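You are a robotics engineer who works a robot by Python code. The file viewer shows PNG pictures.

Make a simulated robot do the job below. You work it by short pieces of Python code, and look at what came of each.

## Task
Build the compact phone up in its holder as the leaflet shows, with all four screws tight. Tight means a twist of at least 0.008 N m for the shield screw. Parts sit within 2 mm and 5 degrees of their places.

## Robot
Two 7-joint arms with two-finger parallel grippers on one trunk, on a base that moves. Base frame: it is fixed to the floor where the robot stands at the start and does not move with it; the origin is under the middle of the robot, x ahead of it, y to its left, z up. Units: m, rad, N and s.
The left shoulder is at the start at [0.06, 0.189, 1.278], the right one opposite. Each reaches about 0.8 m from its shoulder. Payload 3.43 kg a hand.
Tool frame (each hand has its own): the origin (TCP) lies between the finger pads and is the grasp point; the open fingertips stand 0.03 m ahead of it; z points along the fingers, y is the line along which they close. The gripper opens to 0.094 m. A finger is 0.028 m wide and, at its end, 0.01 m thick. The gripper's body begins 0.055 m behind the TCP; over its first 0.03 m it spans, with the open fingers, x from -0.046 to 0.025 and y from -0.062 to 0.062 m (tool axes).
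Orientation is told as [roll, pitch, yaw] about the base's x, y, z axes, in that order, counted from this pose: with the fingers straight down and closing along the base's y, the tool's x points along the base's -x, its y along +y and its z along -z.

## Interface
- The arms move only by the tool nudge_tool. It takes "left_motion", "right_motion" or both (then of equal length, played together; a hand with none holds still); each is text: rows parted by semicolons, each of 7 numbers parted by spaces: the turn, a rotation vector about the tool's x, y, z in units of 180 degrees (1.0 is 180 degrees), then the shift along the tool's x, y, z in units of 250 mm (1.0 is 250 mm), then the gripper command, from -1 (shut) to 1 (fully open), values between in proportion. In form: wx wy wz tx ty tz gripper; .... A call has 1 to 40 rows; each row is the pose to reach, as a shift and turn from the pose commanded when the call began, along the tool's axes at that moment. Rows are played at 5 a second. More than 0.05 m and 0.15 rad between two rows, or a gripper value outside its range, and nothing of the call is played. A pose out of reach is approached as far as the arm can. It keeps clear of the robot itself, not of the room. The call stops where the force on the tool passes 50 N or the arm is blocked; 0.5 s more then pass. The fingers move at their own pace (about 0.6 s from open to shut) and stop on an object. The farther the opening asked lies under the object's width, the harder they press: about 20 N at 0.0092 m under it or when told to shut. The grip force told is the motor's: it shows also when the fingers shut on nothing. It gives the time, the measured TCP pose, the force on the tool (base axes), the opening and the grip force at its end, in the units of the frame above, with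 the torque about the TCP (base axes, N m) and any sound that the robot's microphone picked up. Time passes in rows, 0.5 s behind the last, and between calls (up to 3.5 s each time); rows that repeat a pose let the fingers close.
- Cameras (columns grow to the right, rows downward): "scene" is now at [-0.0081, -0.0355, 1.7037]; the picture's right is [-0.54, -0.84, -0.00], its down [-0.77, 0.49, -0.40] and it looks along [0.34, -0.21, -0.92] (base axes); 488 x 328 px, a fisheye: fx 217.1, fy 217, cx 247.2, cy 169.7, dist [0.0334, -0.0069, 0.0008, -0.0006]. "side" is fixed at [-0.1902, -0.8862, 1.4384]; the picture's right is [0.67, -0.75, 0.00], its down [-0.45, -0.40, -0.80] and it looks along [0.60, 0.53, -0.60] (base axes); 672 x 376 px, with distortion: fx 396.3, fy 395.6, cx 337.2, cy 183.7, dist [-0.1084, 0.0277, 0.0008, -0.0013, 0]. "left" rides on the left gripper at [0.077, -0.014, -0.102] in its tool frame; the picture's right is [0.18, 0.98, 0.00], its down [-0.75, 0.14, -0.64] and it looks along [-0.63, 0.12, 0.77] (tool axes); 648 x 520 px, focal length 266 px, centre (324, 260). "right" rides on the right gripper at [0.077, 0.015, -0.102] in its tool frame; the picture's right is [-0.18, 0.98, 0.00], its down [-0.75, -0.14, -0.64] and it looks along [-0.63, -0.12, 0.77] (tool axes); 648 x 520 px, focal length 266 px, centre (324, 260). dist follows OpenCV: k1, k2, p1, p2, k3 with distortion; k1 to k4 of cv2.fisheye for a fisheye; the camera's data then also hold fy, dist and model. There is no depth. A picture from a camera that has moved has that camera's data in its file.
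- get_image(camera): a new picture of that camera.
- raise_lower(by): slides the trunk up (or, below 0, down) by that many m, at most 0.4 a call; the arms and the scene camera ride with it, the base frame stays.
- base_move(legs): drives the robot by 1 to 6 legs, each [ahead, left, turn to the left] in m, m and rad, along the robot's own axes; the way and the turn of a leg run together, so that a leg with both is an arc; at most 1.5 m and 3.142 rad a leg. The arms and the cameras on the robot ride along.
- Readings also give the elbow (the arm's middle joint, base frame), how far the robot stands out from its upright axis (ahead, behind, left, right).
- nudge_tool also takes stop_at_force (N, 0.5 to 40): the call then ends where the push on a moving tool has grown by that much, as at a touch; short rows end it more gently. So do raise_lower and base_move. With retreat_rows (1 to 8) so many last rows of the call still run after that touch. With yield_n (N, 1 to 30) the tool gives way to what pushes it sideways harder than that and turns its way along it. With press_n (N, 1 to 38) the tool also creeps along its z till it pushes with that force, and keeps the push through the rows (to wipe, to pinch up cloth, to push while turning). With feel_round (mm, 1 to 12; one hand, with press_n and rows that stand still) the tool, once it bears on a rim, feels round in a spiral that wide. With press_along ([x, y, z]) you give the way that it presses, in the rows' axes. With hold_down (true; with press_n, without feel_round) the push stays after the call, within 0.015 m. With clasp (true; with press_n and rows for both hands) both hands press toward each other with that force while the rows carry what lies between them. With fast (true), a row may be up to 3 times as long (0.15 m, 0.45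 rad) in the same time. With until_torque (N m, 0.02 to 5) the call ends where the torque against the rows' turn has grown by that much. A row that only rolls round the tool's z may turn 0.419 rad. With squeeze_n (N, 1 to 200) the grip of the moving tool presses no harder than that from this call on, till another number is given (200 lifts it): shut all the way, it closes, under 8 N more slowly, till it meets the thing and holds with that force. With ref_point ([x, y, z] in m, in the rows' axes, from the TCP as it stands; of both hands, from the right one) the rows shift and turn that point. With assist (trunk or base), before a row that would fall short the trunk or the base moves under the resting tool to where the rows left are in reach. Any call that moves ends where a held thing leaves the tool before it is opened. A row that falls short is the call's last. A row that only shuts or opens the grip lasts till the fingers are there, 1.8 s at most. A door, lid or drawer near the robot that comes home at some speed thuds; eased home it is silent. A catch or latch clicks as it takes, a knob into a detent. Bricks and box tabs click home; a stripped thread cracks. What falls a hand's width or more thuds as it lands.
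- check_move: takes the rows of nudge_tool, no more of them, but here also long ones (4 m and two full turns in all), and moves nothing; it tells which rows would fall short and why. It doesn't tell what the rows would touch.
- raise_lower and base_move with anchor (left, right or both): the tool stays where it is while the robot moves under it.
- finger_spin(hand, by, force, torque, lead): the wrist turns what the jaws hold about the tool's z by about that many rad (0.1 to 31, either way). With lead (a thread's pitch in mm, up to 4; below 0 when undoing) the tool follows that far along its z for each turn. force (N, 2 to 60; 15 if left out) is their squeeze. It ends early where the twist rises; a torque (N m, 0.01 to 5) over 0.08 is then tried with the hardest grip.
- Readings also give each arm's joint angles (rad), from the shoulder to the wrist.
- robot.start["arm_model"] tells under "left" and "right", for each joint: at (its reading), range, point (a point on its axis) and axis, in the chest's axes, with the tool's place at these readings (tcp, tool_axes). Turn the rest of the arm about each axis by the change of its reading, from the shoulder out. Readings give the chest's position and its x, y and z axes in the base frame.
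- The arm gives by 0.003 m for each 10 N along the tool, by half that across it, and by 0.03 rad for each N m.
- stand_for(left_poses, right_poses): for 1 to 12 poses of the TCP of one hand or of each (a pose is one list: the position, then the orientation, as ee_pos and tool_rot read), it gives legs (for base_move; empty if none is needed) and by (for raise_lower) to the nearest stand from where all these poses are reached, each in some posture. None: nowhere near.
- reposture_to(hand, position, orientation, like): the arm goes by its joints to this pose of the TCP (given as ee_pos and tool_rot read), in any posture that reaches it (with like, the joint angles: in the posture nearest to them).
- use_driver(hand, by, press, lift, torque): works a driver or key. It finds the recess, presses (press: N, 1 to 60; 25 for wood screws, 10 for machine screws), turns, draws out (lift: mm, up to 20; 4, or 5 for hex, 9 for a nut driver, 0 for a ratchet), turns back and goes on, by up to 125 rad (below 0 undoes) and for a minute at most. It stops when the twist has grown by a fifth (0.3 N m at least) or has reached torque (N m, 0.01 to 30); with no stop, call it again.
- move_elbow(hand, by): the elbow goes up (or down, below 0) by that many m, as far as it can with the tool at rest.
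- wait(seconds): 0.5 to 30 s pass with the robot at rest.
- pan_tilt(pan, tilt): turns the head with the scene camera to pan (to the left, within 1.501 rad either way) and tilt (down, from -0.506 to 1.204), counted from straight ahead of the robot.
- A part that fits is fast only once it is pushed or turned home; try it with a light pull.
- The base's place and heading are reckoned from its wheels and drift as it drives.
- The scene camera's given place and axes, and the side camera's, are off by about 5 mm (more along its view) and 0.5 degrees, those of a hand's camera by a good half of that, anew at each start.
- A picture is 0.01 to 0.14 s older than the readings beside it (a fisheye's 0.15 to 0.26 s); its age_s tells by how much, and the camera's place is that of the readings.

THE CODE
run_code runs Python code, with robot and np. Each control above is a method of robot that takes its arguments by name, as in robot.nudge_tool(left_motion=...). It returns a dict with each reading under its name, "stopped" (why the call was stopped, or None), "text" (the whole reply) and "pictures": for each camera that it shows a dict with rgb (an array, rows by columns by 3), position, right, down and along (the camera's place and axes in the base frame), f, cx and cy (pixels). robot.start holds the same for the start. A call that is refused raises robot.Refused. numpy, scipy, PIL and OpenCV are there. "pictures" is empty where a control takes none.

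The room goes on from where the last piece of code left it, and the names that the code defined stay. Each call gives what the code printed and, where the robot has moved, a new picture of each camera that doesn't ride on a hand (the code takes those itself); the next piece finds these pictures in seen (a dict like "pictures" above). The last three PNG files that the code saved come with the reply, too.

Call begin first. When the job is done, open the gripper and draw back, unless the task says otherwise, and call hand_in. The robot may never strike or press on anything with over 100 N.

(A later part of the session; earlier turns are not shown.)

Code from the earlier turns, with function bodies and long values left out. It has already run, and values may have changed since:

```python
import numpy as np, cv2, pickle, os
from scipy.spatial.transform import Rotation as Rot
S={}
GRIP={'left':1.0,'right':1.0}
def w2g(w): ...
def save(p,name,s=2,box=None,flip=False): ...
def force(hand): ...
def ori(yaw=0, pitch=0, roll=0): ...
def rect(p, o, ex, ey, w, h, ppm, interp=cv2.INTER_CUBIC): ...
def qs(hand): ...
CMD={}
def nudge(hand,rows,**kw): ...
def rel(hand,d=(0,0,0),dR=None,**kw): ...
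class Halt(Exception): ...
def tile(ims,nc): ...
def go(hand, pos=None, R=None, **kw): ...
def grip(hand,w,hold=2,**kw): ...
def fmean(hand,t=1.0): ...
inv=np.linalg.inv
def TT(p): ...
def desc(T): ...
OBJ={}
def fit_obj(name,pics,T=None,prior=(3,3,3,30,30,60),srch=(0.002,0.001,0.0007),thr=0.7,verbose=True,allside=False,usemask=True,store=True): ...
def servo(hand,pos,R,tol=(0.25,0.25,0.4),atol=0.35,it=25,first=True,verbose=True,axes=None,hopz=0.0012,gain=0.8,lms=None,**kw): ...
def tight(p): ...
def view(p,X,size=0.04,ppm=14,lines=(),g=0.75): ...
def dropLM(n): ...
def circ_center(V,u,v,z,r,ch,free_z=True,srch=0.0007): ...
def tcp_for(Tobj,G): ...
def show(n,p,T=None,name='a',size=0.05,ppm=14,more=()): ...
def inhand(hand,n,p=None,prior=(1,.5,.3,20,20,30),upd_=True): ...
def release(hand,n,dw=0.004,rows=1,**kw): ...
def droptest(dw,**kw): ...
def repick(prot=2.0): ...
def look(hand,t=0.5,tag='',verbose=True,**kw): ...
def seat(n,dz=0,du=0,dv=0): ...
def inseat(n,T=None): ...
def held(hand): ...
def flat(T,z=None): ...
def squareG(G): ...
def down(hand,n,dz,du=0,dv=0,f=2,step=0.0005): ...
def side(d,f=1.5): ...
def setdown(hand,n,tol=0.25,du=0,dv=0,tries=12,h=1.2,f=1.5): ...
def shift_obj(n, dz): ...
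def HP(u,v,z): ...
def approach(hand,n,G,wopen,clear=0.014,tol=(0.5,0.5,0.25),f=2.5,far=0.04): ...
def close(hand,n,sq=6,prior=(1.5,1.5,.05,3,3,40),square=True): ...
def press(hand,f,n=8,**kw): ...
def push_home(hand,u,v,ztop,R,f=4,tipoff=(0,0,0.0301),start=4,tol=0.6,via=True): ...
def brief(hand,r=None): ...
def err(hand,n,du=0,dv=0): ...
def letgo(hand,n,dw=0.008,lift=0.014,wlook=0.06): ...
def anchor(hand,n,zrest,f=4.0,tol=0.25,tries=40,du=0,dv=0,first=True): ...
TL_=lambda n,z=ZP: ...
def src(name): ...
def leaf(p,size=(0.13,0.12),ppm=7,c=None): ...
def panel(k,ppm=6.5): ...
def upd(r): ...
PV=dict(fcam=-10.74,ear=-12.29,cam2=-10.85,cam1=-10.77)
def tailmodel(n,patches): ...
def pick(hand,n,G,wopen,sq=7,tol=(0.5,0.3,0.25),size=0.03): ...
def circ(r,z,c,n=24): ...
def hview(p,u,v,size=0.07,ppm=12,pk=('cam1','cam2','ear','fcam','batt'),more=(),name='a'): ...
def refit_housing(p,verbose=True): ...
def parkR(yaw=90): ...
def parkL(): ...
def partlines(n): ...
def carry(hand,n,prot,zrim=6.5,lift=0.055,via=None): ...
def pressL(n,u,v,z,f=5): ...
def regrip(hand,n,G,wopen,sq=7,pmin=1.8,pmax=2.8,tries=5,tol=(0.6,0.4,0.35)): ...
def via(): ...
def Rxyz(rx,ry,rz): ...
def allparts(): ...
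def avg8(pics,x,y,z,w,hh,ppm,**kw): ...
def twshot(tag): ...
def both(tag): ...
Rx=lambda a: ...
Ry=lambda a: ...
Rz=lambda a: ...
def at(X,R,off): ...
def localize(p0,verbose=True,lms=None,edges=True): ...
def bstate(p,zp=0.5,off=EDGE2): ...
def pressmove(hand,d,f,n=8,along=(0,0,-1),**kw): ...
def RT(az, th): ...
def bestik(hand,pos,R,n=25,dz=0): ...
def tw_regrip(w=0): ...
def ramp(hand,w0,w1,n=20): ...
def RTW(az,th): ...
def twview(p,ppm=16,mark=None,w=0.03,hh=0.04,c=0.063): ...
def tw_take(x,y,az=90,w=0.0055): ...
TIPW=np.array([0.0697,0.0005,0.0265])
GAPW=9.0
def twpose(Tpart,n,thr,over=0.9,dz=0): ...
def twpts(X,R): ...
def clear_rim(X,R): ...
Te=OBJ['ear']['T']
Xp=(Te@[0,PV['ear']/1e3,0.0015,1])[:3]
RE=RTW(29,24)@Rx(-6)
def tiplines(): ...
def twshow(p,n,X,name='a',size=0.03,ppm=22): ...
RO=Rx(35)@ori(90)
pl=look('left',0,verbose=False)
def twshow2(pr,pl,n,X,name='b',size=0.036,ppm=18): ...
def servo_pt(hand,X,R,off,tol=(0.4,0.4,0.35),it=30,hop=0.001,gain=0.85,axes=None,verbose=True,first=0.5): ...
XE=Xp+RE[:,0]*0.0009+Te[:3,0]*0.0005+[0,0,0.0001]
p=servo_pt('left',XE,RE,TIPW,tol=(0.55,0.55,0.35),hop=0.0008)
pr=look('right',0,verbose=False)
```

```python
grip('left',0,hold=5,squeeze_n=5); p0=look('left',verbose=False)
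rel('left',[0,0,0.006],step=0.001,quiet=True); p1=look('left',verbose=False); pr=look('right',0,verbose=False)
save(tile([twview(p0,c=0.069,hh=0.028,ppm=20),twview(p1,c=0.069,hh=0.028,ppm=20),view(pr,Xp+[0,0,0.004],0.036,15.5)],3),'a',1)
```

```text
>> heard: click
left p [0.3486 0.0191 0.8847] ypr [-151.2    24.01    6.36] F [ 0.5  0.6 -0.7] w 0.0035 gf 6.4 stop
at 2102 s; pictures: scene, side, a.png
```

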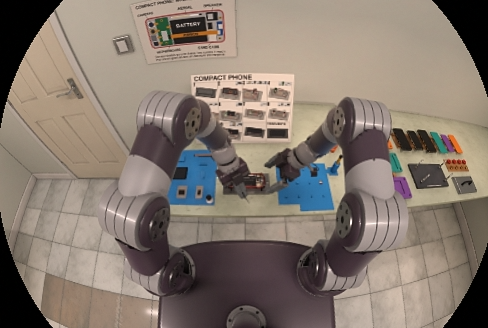

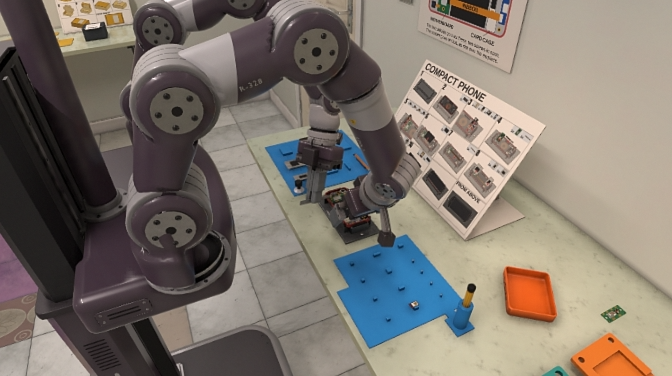

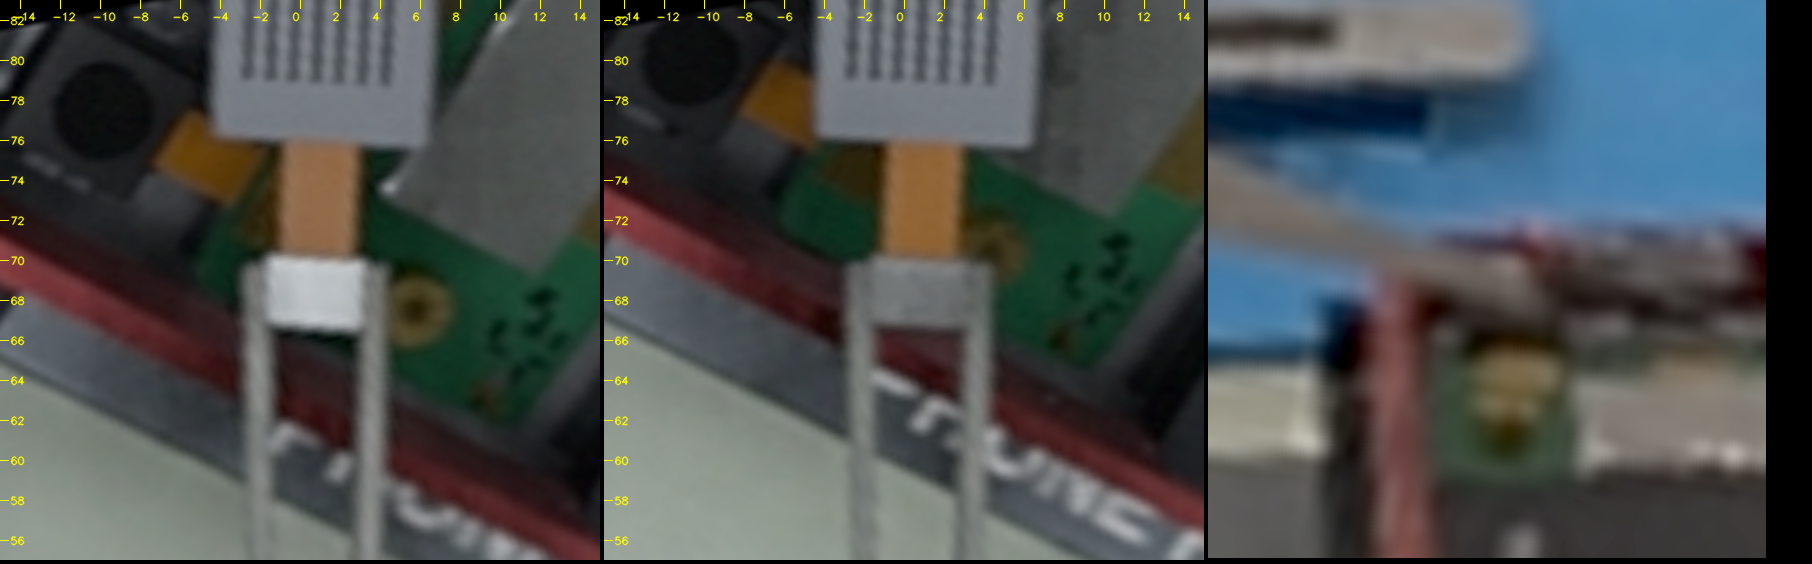

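```python
go('right',[0.41,-0.20,0.92],ori(90),quiet=True)
def tw_lay(x,y,via=None):
    c,R=CMD['left']; go('left',c+[0,0,0.03],R,step=0.006,quiet=True)
    R0_=RTW(90,0); pos=np.array([x,y-0.0697,0.8309])
    c,R=CMD['left']; Rm=Rot.from_rotvec(Rot.from_matrix(R0_@R.T).as_rotvec()*0.7).as_matrix()@R
    go('left',[(c[0]+x)/2,(c[1]+pos[1])/2,0.915],Rm,step=0.012,astep=0.05,quiet=True)
    go('left',pos+[0,0,0.065],R0_,step=0.012,astep=0.05,quiet=True); go('left',pos+[0,0,0.012],R0_,step=0.01,quiet=True)
    p=servo('left',pos+[0,0,0.008],R0_,tol=(1,1,1)); A=twview(p,c=0.069,hh=0.028,ppm=16)
    go('left',pos+[0,0,-0.0005],R0_,step=0.0007,stop_at_force=1.5,quiet=True,ok=True)
    p=look('left',verbose=False); print('  tcp',np.round(p['tcpv'][0]*1e3,2))
    grip('left',0.016,hold=3); p=look('left',verbose=False); B=twview(p,c=0.069,hh=0.028,ppm=16)
    rel('left',[0,0.012,0.016],step=0.004,quiet=True) if False else None
    save(tile([A,B],2),'a',1); return p
p=tw_lay(0.545,0.075); save(p,'b',1.5,flip=True)
```

```text
servo left it 0 ok err mm [-0.33 -0.71 -0.26] deg [-0.02 -0.09 -0.04] sd [0.04 0.04 0.08] id 1413 F [-0.4 -0.5 -0.5]
  tcp [545.71   5.83 830.65]
left p [0.5459 0.0054 0.8302] ypr [-89.95  -0.11   0.17] F [0.3 0.6 0. ] w 0.0158 gf 0.1 stop
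at 2118 s; pictures: scene, side, a.png, b.png
```

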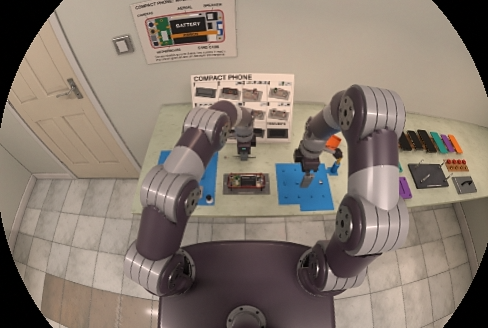

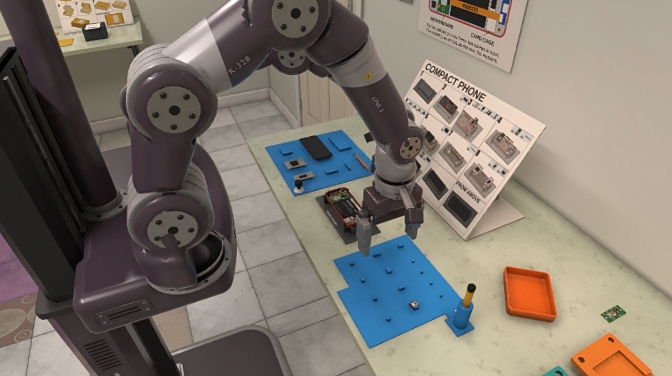

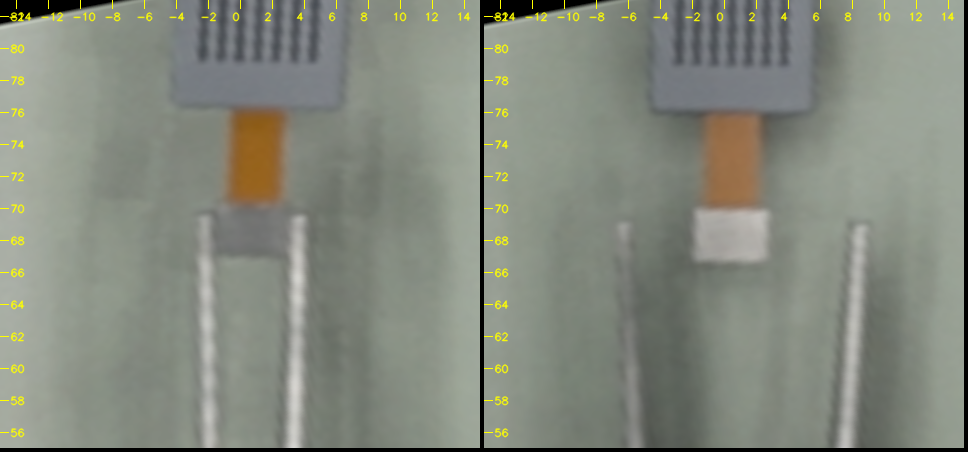

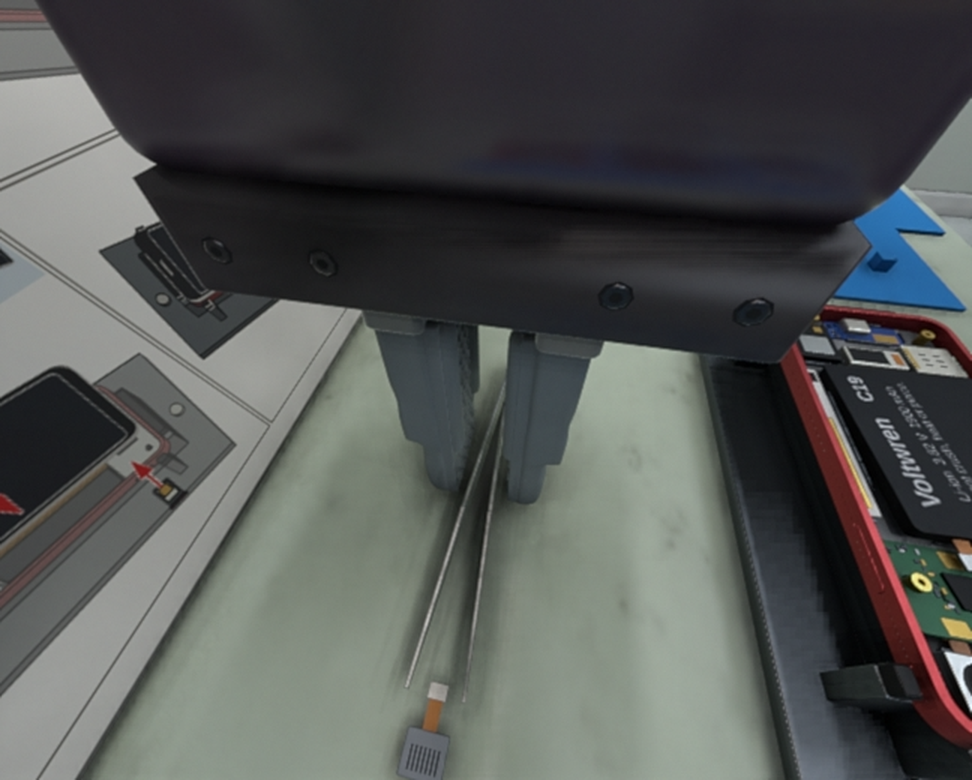

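```python
def tw_retake(w=0.0055):
    c,R=CMD['left']; p=servo('left',[c[0],c[1],0.8311],RTW(90,0),tol=(0.5,0.6,0.35),first=False,verbose=False)
    grip('left',w,hold=3,squeeze_n=200); p0=look('left',verbose=False); TIPW[2]=p0['tcpv'][0][2]-0.80435
    rel('left',[0,0,0.012],step=0.002,quiet=True); rel('left',[0,0,0.02],step=0.01,quiet=True); p1=look('left',verbose=False)
    print('  tip z',TIPW[2]); return p0,p1
def tw_meas(p):
    t,R=p['tcpv']; ppm=20; A=rect(p,t+R@[0.060,0,TIPW[2]-0.001],R[:,1],-R[:,0],0.02,0.03,ppm).astype(float).mean(2)
    return A
p0,p1=tw_retake()
T2=OBJ['cam2']['T']; X2p=(T2@[0,PV['cam2']/1e3,0.0015,1])[:3]; R2=RTW(81.5,45); X2=X2p+R2[:,0]*0.0007
print(np.round((inv(OBJ['housing']['T'])@np.r_[X2,1])[:3]*1e3,1))
rel('left',[0,0,0.045],step=0.012,quiet=True)
go('left',[0.46,0.01,0.925],RTW(86,22),step=0.012,astep=0.05,quiet=True)
go('left',at(X2+[0,0,0.03],R2,TIPW),R2,step=0.012,astep=0.05,quiet=True)
p=servo('left',at(X2+[0,0,0.008],R2,TIPW),R2,tol=(0.9,0.9,1),atol=0.6,step=0.006)
refit_housing(p); twshow(p,'cam2',X2p); save(tile([twview(p1),twview(p)],2),'b',1); print(qs('left'))
```

```text
left p [0.5459 0.0048 0.8302] ypr [-89.95  -0.11   0.06] F [-0.4  0.1 -0.4] w 0.0056 gf 0.4 stop 
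  tip z 0.026335056656741074
[ 1.9 44.1  4.6]
  servo left it 1 ok err mm [-0.26  0.18 -0.73] deg [-0.2   0.13  0.11] sd [0.07 0.07 0.04] id 1420 F [-0.5  0.6 -0.8]
  housing xyz [418.47  -1.6  825.8 ] rx 0.00 ry 0.00 yaw 0.00 n 16
  tips rel. plug (part axes) [-0.18 -0.92  6.62]
[-0.087  0.443  0.737  1.51   1.119  0.908 -2.557]
at 2133 s; pictures: scene, side, a.png, b.png
```

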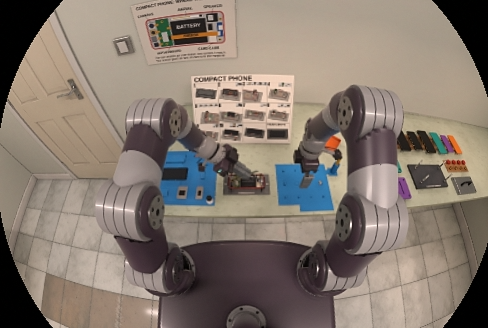

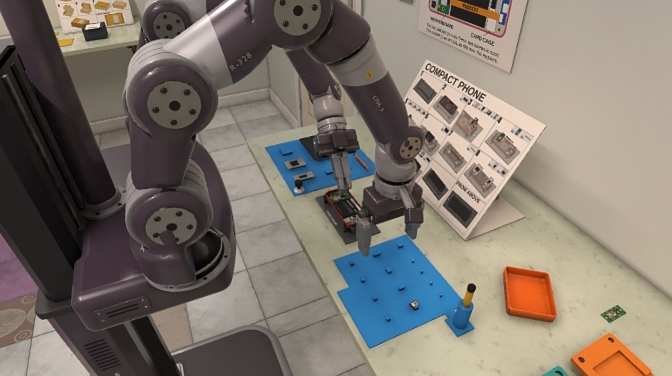

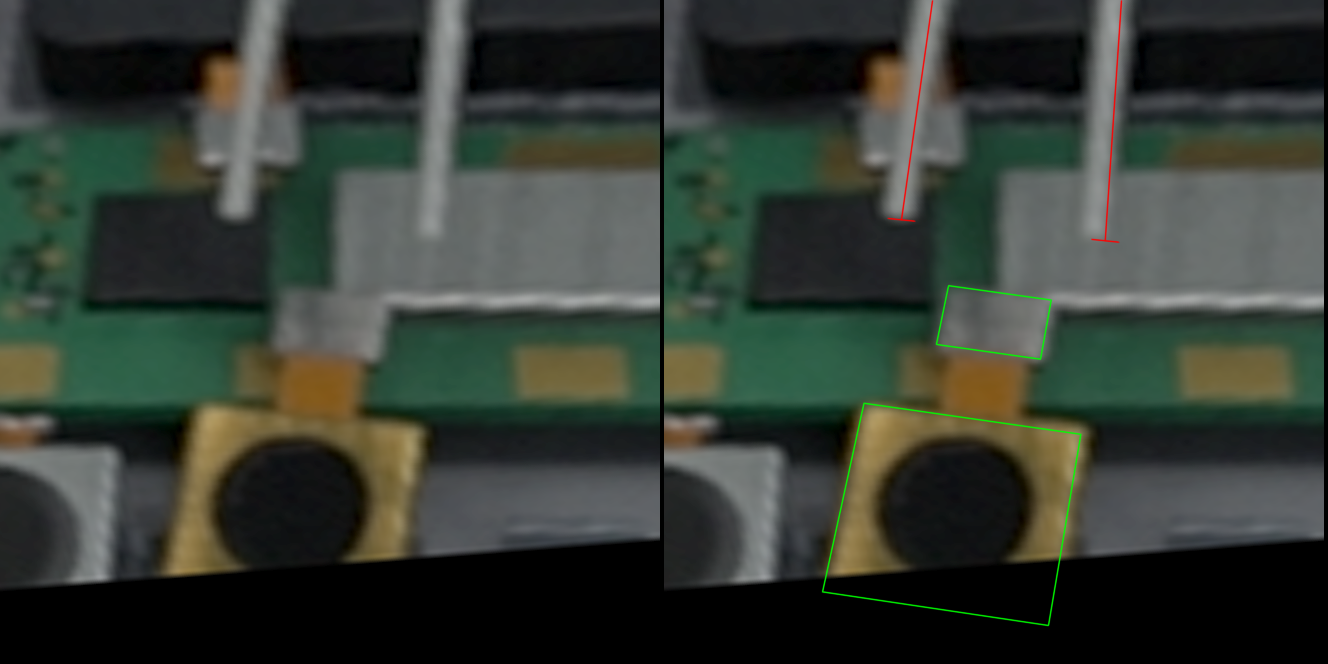

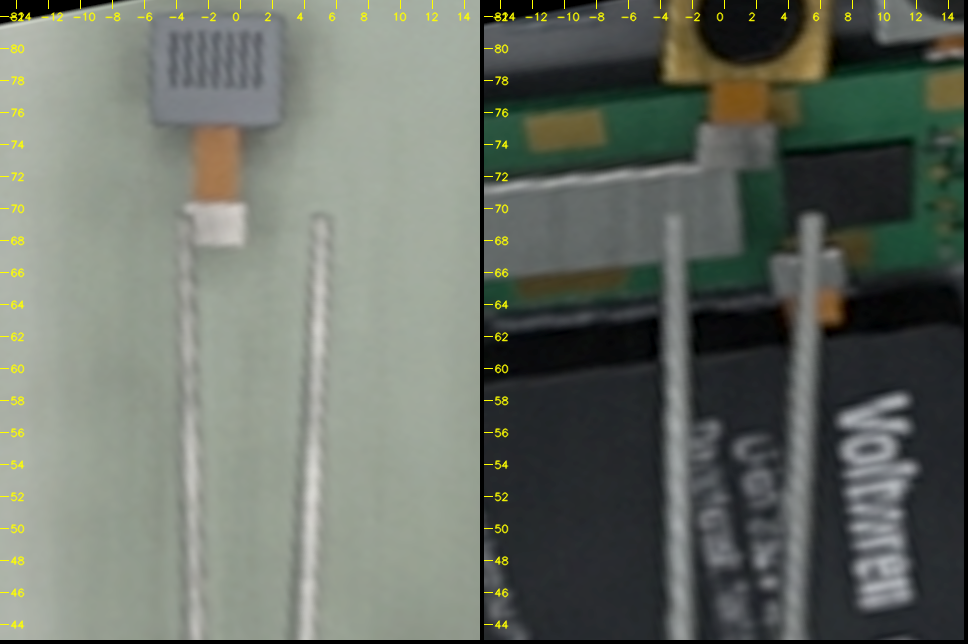

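```python
TIPW[1]=0.0011; GAPW=8.6
X2=X2p+R2[:,0]*0.0006+[0,0.0002,0]
p=servo_pt('left',X2+[0,0,0.0035],R2,TIPW,tol=(0.5,0.5,0.6))
rel('left',[0,0,-0.003],step=0.0008,quiet=True)
p=servo_pt('left',X2,R2,TIPW,tol=(0.55,0.45,0.35),hop=0.0008)
twshow(p,'cam2',X2p)
```

```text
servo_pt it 9 ok err [0.14 0.06 0.27] F [ 0.2 -0.   0.3]
  servo_pt it 5 ok err [-0.21 -0.07  0.04] F [-0.1  0.6  0.1]
  tips rel. plug (part axes) [-0.24  0.58 -0.27]
at 2144 s; pictures: scene, side, a.png
```

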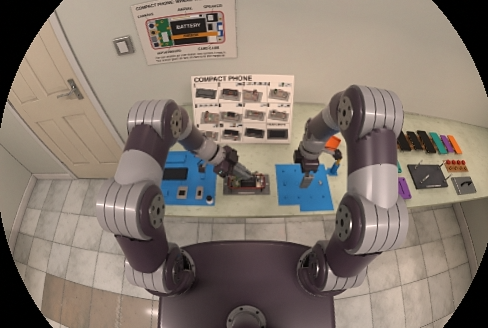

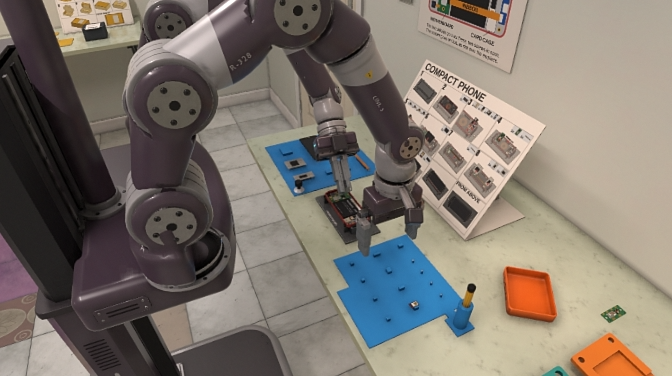

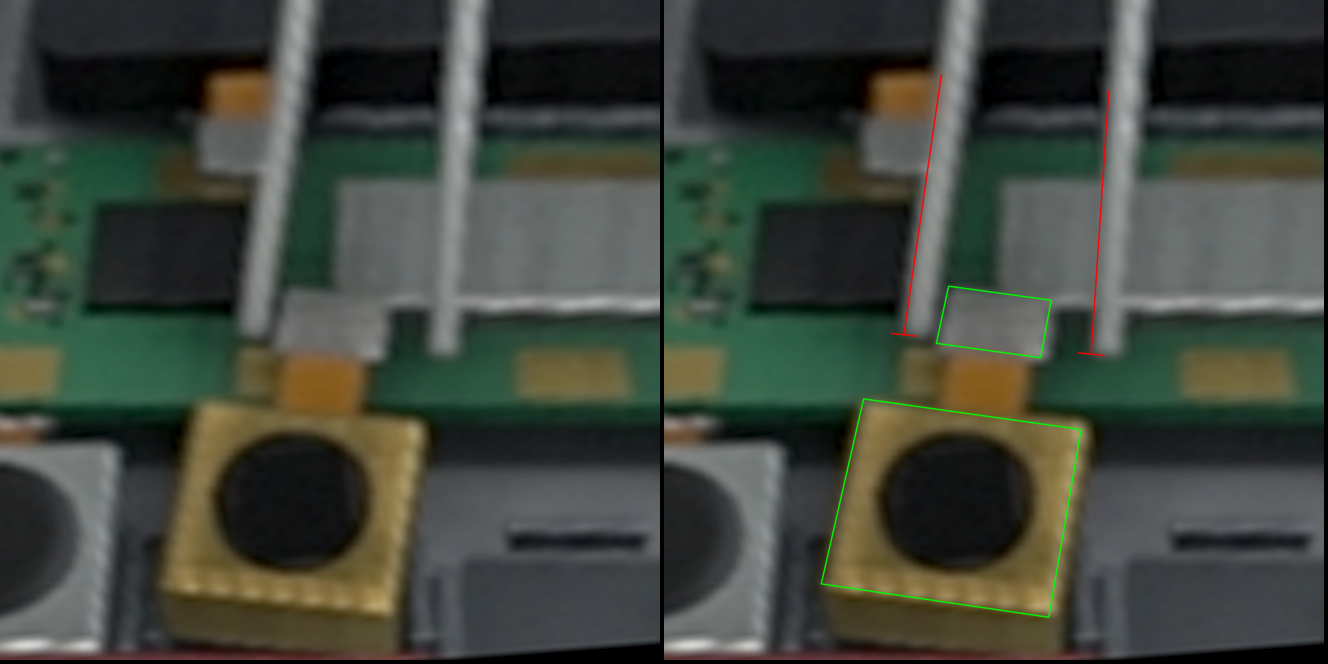

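```python
RO2=Rz(25)@Rx(30)@ori(90)
go('right',[0.47,-0.12,0.91],RO2,quiet=True); go('right',[0.475,-0.075,0.885],RO2,quiet=True)
pr=look('right'); pl=look('left',0,verbose=False); twshow2(pr,pl,'cam2',X2p+[0,0,0.003],size=0.03,ppm=22)
```

```text
loc right 1437 n 117 med 0.11 d [ 0.02 -1.18  0.74  0.83 -1.64  0.73] sd [0.05 0.04 0.04] tcp [473.95 -74.27 881.42] [114.92  29.41  -0.24]
at 2148 s; pictures: scene, side, b.png
```

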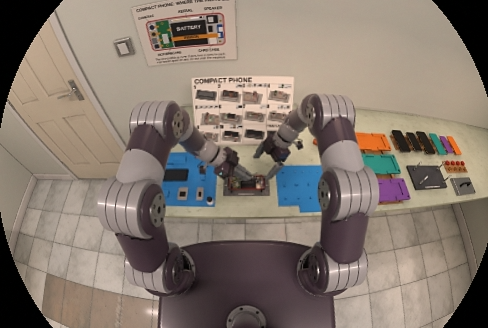

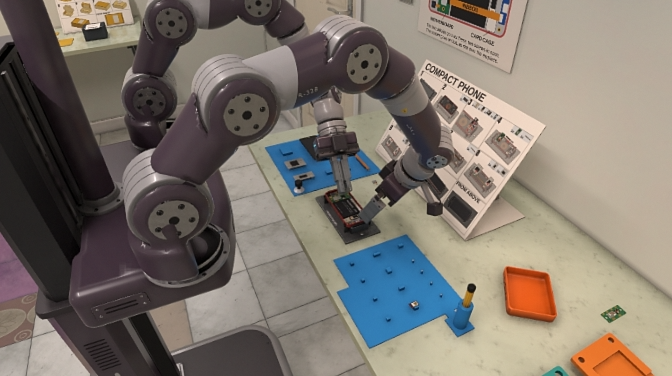

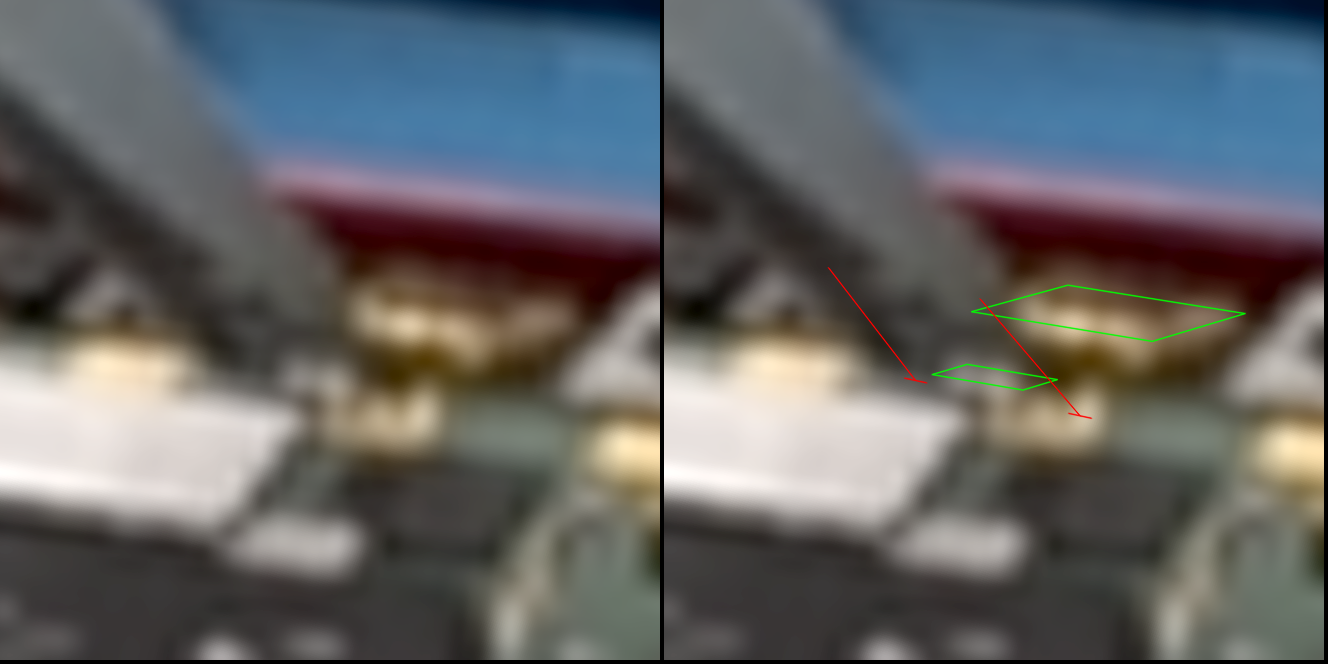

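```python
grip('left',0,hold=5,squeeze_n=5); p0=look('left',verbose=False)
rel('left',[0,0,0.007],step=0.001,quiet=True); p1=look('left',verbose=False); pr=look('right',0,verbose=False)
save(tile([twview(p0,c=0.069,hh=0.028,ppm=20),twview(p1,c=0.069,hh=0.028,ppm=20),view(pr,X2p+[0,0,0.006],0.036,15.5)],3),'a',1)
```

```text
>> heard: click
left p [0.4147 0.0123 0.8989] ypr [-98.2   45.21  -0.29] F [-0.9  0.3 -0.8] w 0.0038 gf 6.4 stop
at 2153 s; pictures: scene, side, a.png
```

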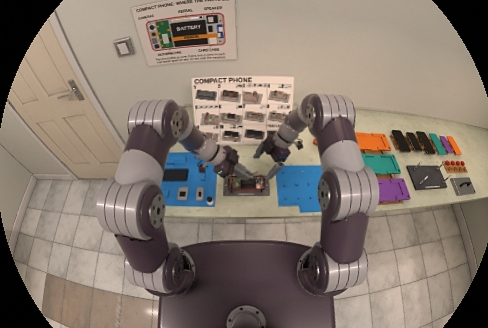

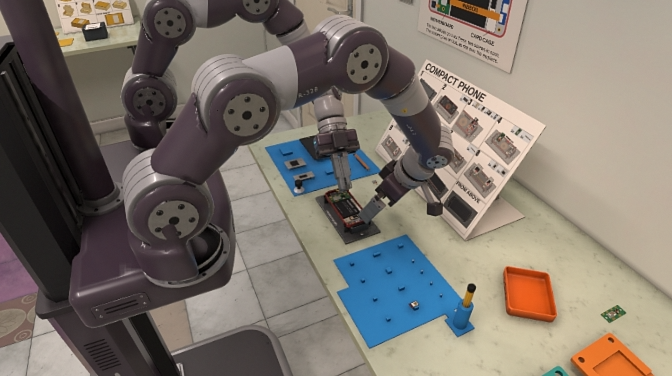

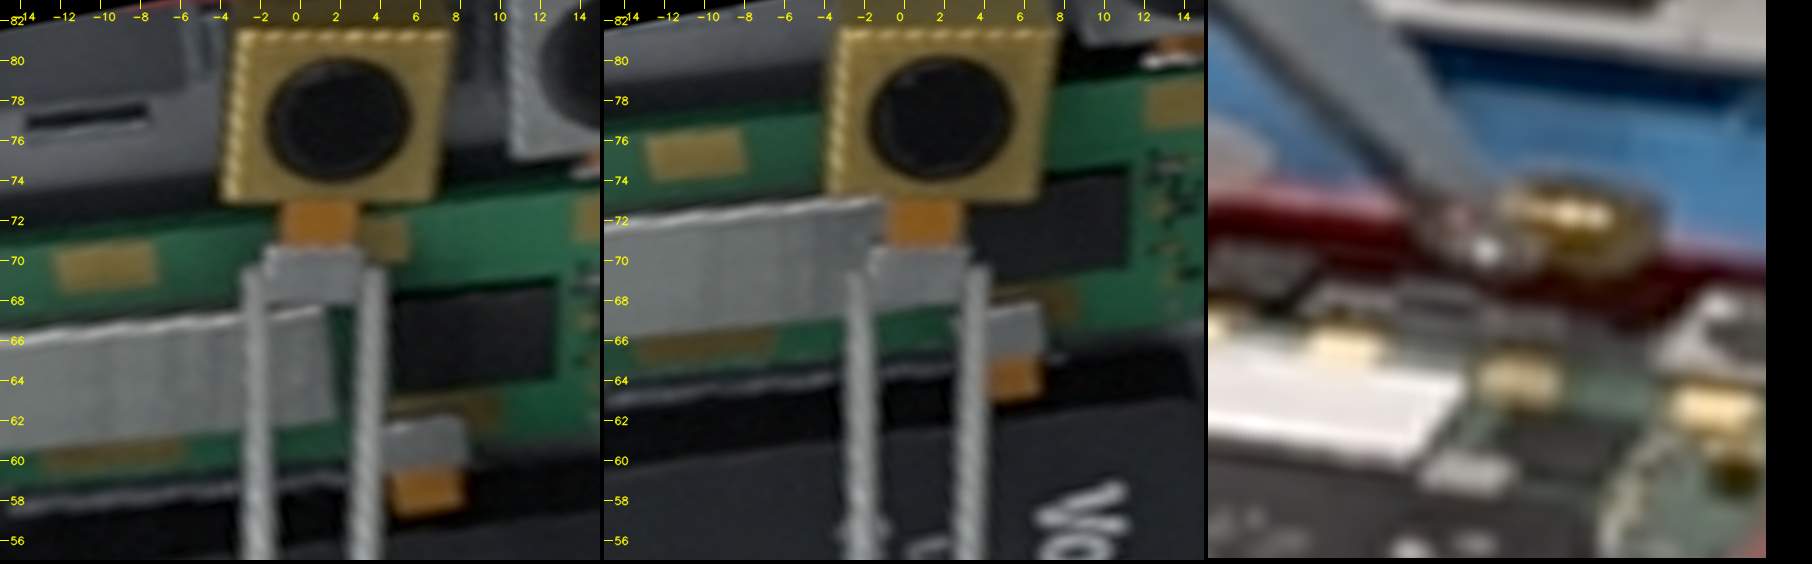

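```python
go('right',[0.47,-0.12,0.91],RO2,quiet=True); go('right',[0.42,-0.22,0.92],ori(90),quiet=True)
p=tw_lay(0.545,0.035); save(p,'b',1.5,flip=True)
```

```text
!! cmd off by [ 0.0038 -0.003  -0.0039]
  servo left it 1 ok err mm [ 0.44 -0.86 -0.12] deg [-0.01 -0.31  0.2 ] sd [0.04 0.03 0.07] id 1443 F [ 1.1  0.3 -0.5]
left p [ 0.5434 -0.0351  0.8309] ypr [-90.41  -0.17   0.29] F [-1.1 -0.9  0.4] w 0.0038 gf 6.2 stop stopped in row 13 (left hand): the force on the tool changed
  tcp [544.37 -34.74 831.31]
left p [ 0.5453 -0.0355  0.8313] ypr [-90.36  -0.11  -0.34] F [-0.   0.5  0.1] w 0.0155 gf 0.1 stop
at 2171 s; pictures: scene, side, a.png, b.png
```

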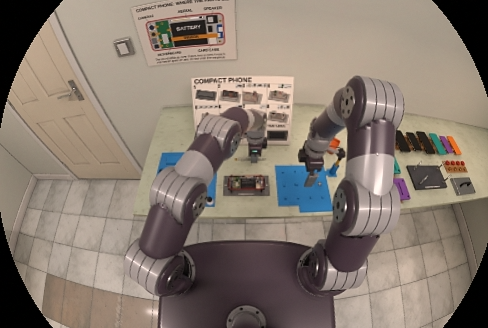

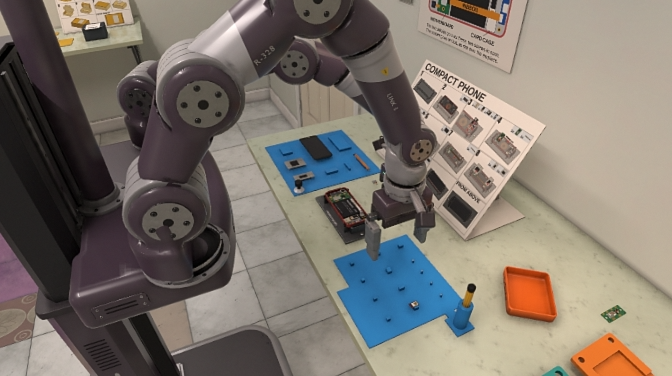

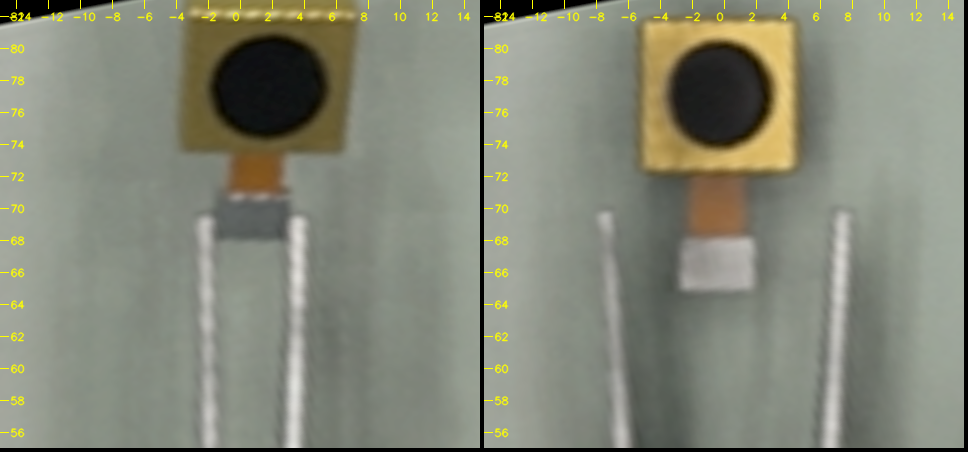

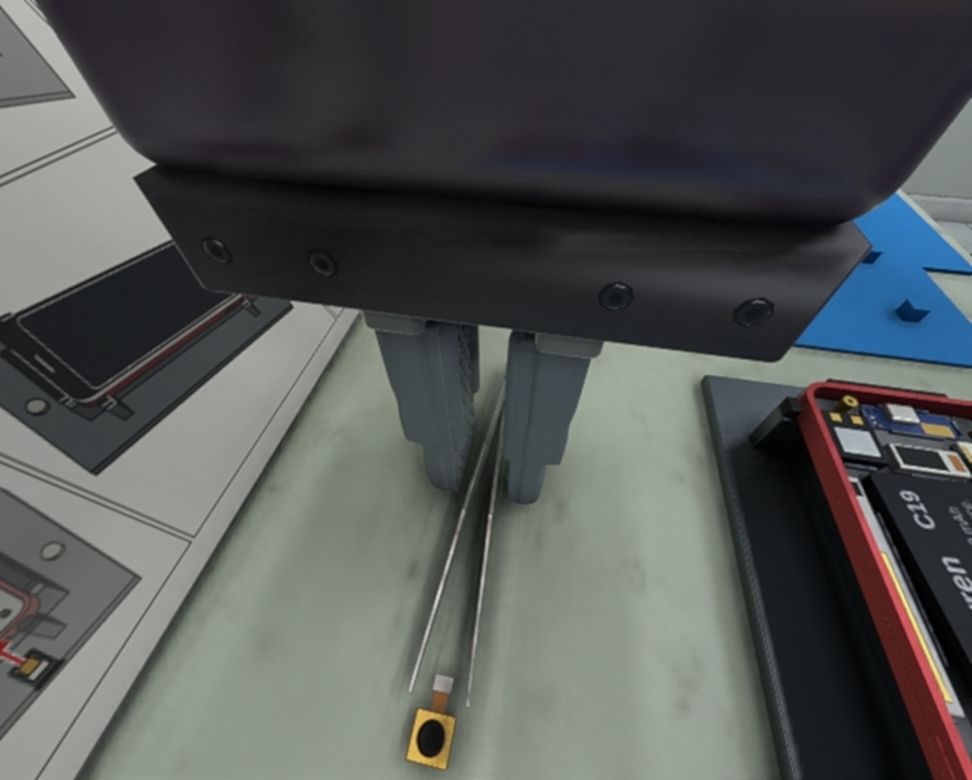

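```python
TWP=np.array([0.5450,-0.0350])
rel('left',[0,0,0.02],step=0.004,quiet=True); rel('left',[0,0,0.06],quiet=True)
go('left',[0.46,0.0,0.91],ori(-45),grip=w2g(0.064),quiet=True); go('left',[0.41,-0.007,0.885],ori(2),quiet=True)
p=look('left'); refit_housing(p); fit_obj('batt',tight(p),prior=(1,1,.1,3,3,30)); print(inseat('batt'))
Tb=OBJ['batt']['T']; yb=np.degrees(np.arctan2(Tb[1,0],Tb[0,0]))
RB_=Rz(yb)@Rx(2.0)@Ry(-1.7)@ori(0)
cb=(Tb@[-0.0063,0,0.003,1])[:3]; pos=cb-RB_@[0,0,0.0301]
low=pos+RB_@[0.014,-0.0422,0.0301]; pos[2]+=0.8258+0.003-low[2]; PB=pos.copy()
def corners(pos,R,w):
    return np.array([(inv(OBJ['housing']['T'])@np.r_[pos+R@[x,y,0.0301],1])[:3]*1e3 for y in(-w/2-.0102,-w/2,w/2,w/2+.0102) for x in(0.014,-0.014)])
print(np.round(corners(PB,RB_,0.064),1)); print(S['chest position'] if 'chest position' in S else '')
p=servo('left',PB+[0,0,0.009],RB_,tol=(0.5,0.5,0.8),atol=0.25)
hview(p,-3,-6,0.1,7,more=[(OBJ['batt']['T'],partlines('batt'),(0,255,0))],pk=())
```

```text
loc left 1446 n 152 med 0.09 d [-0.2  -0.16 -0.01 -0.65 -0.79  1.98] sd [0.04 0.03 0.03] tcp [411.34  -5.1  884.98] [ 2.02  0.24 -0.  ]
  housing xyz [418.6   -1.34 825.8 ] rx 0.00 ry 0.00 yaw -0.01 n 22
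  obj batt xyz [414.5   -7.78 827.51] rx 1.68 ry 1.25 yaw 2.23 | n 20 pat 8 res 0.5 sd [0.06 0.03 0.09 2.71 2.64 1.96]
xyz [-0.52  0.08  1.71] rx 1.68 ry 1.25 yaw 2.24
[[-22.7 -49.5   3. ]
 [  5.3 -48.4   3.8]
 [-23.1 -39.3   3.4]
 [  4.9 -38.2   4.2]
 [-25.6  24.6   5.6]
 [  2.4  25.7   6.4]
 [-26.   34.8   5.9]
 [  2.   35.9   6.8]]
[-0.0232, -0.2511, 1.1154]
  servo left it 9 ok err mm [ 0.03  0.02 -0.27] deg [0.18 0.07 0.06] sd [0.04 0.03 0.03] id 1456 F [ 0.4 -0.5  0.3]
at 2186 s; pictures: scene, side, a.png
```

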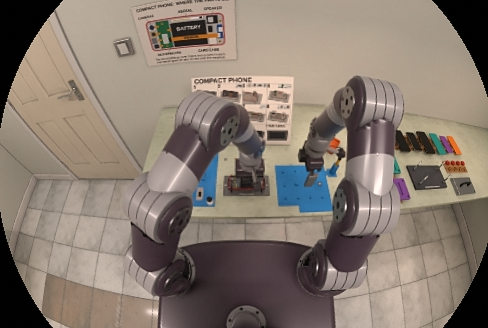

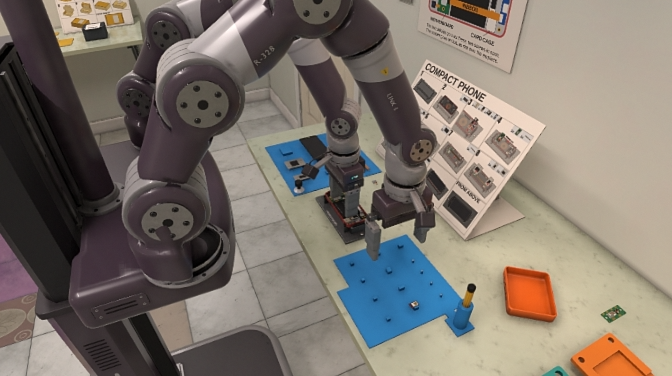

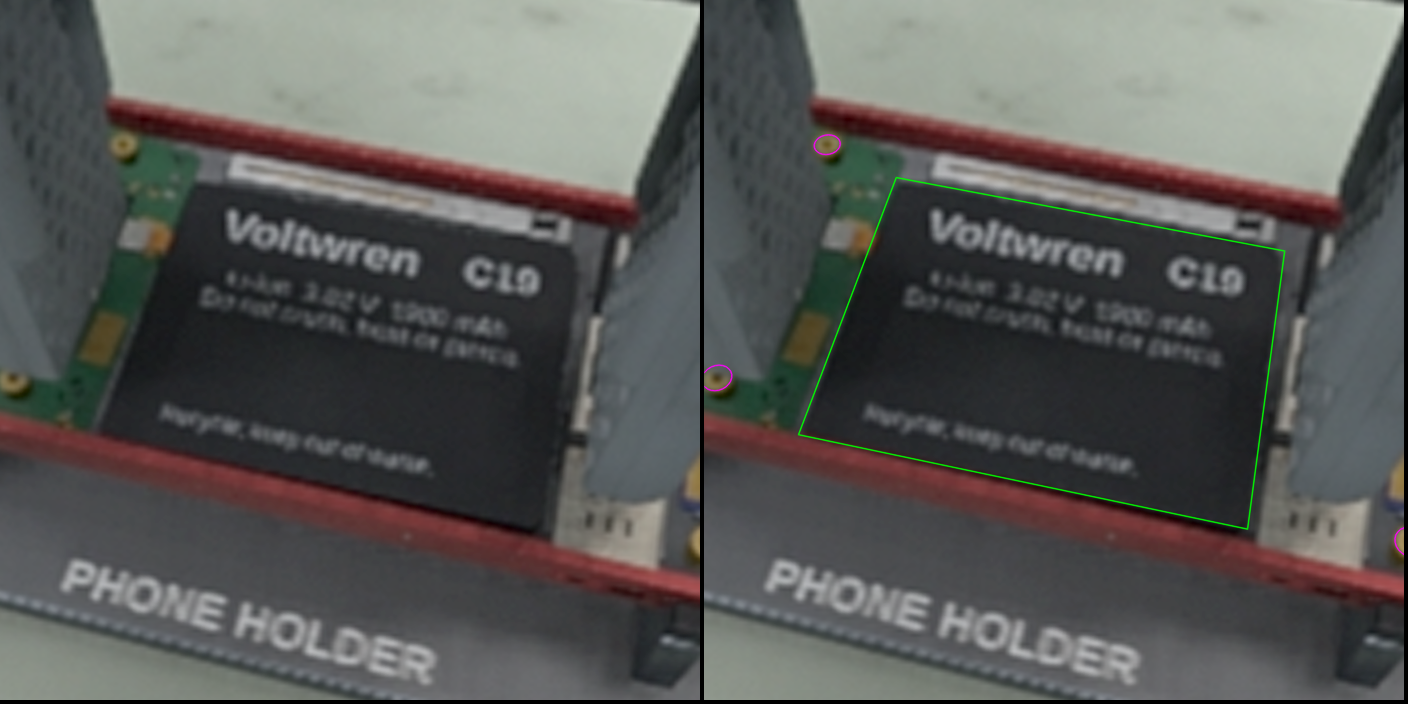

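```python
RB_=Rz(yb)@Rx(1.55)@Ry(-1.6)@ori(0)
pos=cb-RB_@[0,0,0.0301]; low=pos+RB_@[0.014,-0.0422,0.0301]; pos[2]+=0.8258+0.003-low[2]; PB=pos.copy()
p=servo('left',PB+[0,0,0.0045],RB_,tol=(0.45,0.45,0.8),atol=0.2,it=30)
go('left',PB-[0,0,0.0012],CMD['left'][1],step=0.0005,stop_at_force=2,quiet=True,ok=True)
r=pressmove('left',[0,0,0],2.5,n=5)
F=fmean('left',0.5); p=look('left',0,verbose=False); print(np.round(F,1)); print(np.round(corners(*p['tcpv'],0.064),1))
p=close('left','batt',8,prior=(1,1,.1,5,5,30)); print(inseat('batt'),np.round(fmean('left',0.5),1)); print(np.round(corners(*p['tcpv'],0.059),1))
```

```text
servo left it 0 ok err mm [ 0.05 -0.25 -0.47] deg [0.17 0.03 0.07] sd [0.03 0.03 0.03] id 1457 F [0.2 0.4 0.8]
[ 0.5 -0.3  2.9]
[[-22.6 -51.1   2.8]
 [  5.4 -50.    3.6]
 [-23.  -41.    3. ]
 [  5.  -39.8   3.8]
 [-25.6  23.    4.8]
 [  2.4  24.1   5.5]
 [-26.   33.2   5. ]
 [  2.   34.3   5.8]]
left p [ 0.408  -0.0098  0.8613] ypr [2.23 1.83 1.38] F [0.  1.7 3.4] w 0.0586 gf 7.2 stop 
  obj batt xyz [414.88  -8.08 827.46] rx 1.41 ry 1.05 yaw 2.22 | n 17 pat 8 res 0.4 sd [0.07 0.03 0.09 3.49 3.32 2.21]
  in hand xyz [-6.48  0.   32.72] rx 178.67 ry -1.78 yaw -179.92
xyz [-0.14 -0.22  1.71] rx 0.00 ry 0.00 yaw 2.23 [0.7 1.9 3. ]
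[[-22.7 -47.3   2.8]
 [  5.3 -46.2   3.6]
 [-23.1 -37.1   3. ]
 [  4.9 -36.    3.9]
 [-25.5  21.9   4.4]
 [  2.5  23.    5.2]
 [-25.9  32.    4.6]
 [  2.1  33.2   5.5]]
at 2194 s; pictures: scene, side
```

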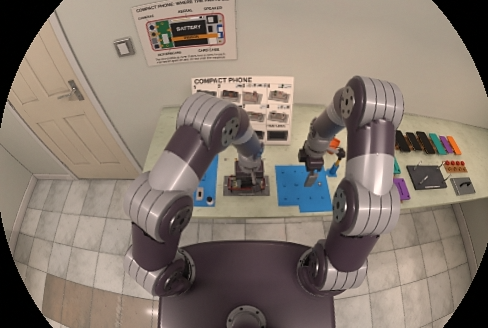

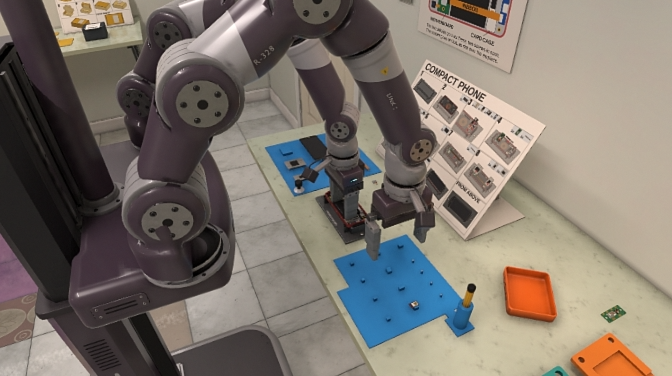

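```python
def hz(p):
    T=fit_obj('housing',tight(p),prior=(.5,.5,1,15,15,3),verbose=False,srch=(0.002,0.001,0.0007),store=False); return desc(T) if T is not None else None
ims=[]
for d in ([0.0002,0.0004,0.0015],[0.0002,0,0.002],[0,0,0.004]):
    rel('left',d,step=0.0005,quiet=True); F=fmean('left',0.5); p=look('left',0,verbose=False); inhand('left','batt',p,upd_=False); print(np.round(F,1),hz(p))
    ims.append(view(p,HP(-3,-6,0),0.11,5.5))
save(tile(ims,3),'a',1)
```

```text
obj batt xyz [415.56  -8.04 827.52] rx 1.52 ry 0.56 yaw 1.91 | n 20 pat 8 res 0.5 sd [0.15 0.04 0.21 4.67 4.72 2.23]
  in hand xyz [-6.65 -0.   33.05] rx 179.97 ry -2.11 yaw -179.73 w 0.0586
[-1.2  1.8  0.4] xyz [418.81  -1.42 826.12] rx -0.04 ry 0.40 yaw 0.01
  obj batt xyz [414.44  -3.96 829.97] rx 1.89 ry 1.44 yaw 0.64 | n 5 pat 1 res 0.3 sd [ 0.2   0.29  0.29 14.98  5.43 12.91]
  in hand xyz [-5.75  0.53 32.75] rx 179.63 ry -2.72 yaw -178.45 w 0.0499
[-0.3 11.1  1.7] xyz [418.8   -1.55 825.91] rx 0.04 ry 0.63 yaw 0.08
  obj batt xyz [415.04  -2.48 833.88] rx 2.37 ry 0.18 yaw 2.56 | n 3 pat 0 res 0.0 sd [ 0.38  0.5   0.29 17.54 19.17 15.44]
  in hand xyz [-6.77  0.   32.7 ] rx 179.78 ry -1.68 yaw 179.37 w 0.0441
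[-0.2 14.1  2.8] xyz [418.73  -1.53 826.  ] rx -0.21 ry 0.35 yaw 0.10
at 2202 s; pictures: scene, side, a.png
```

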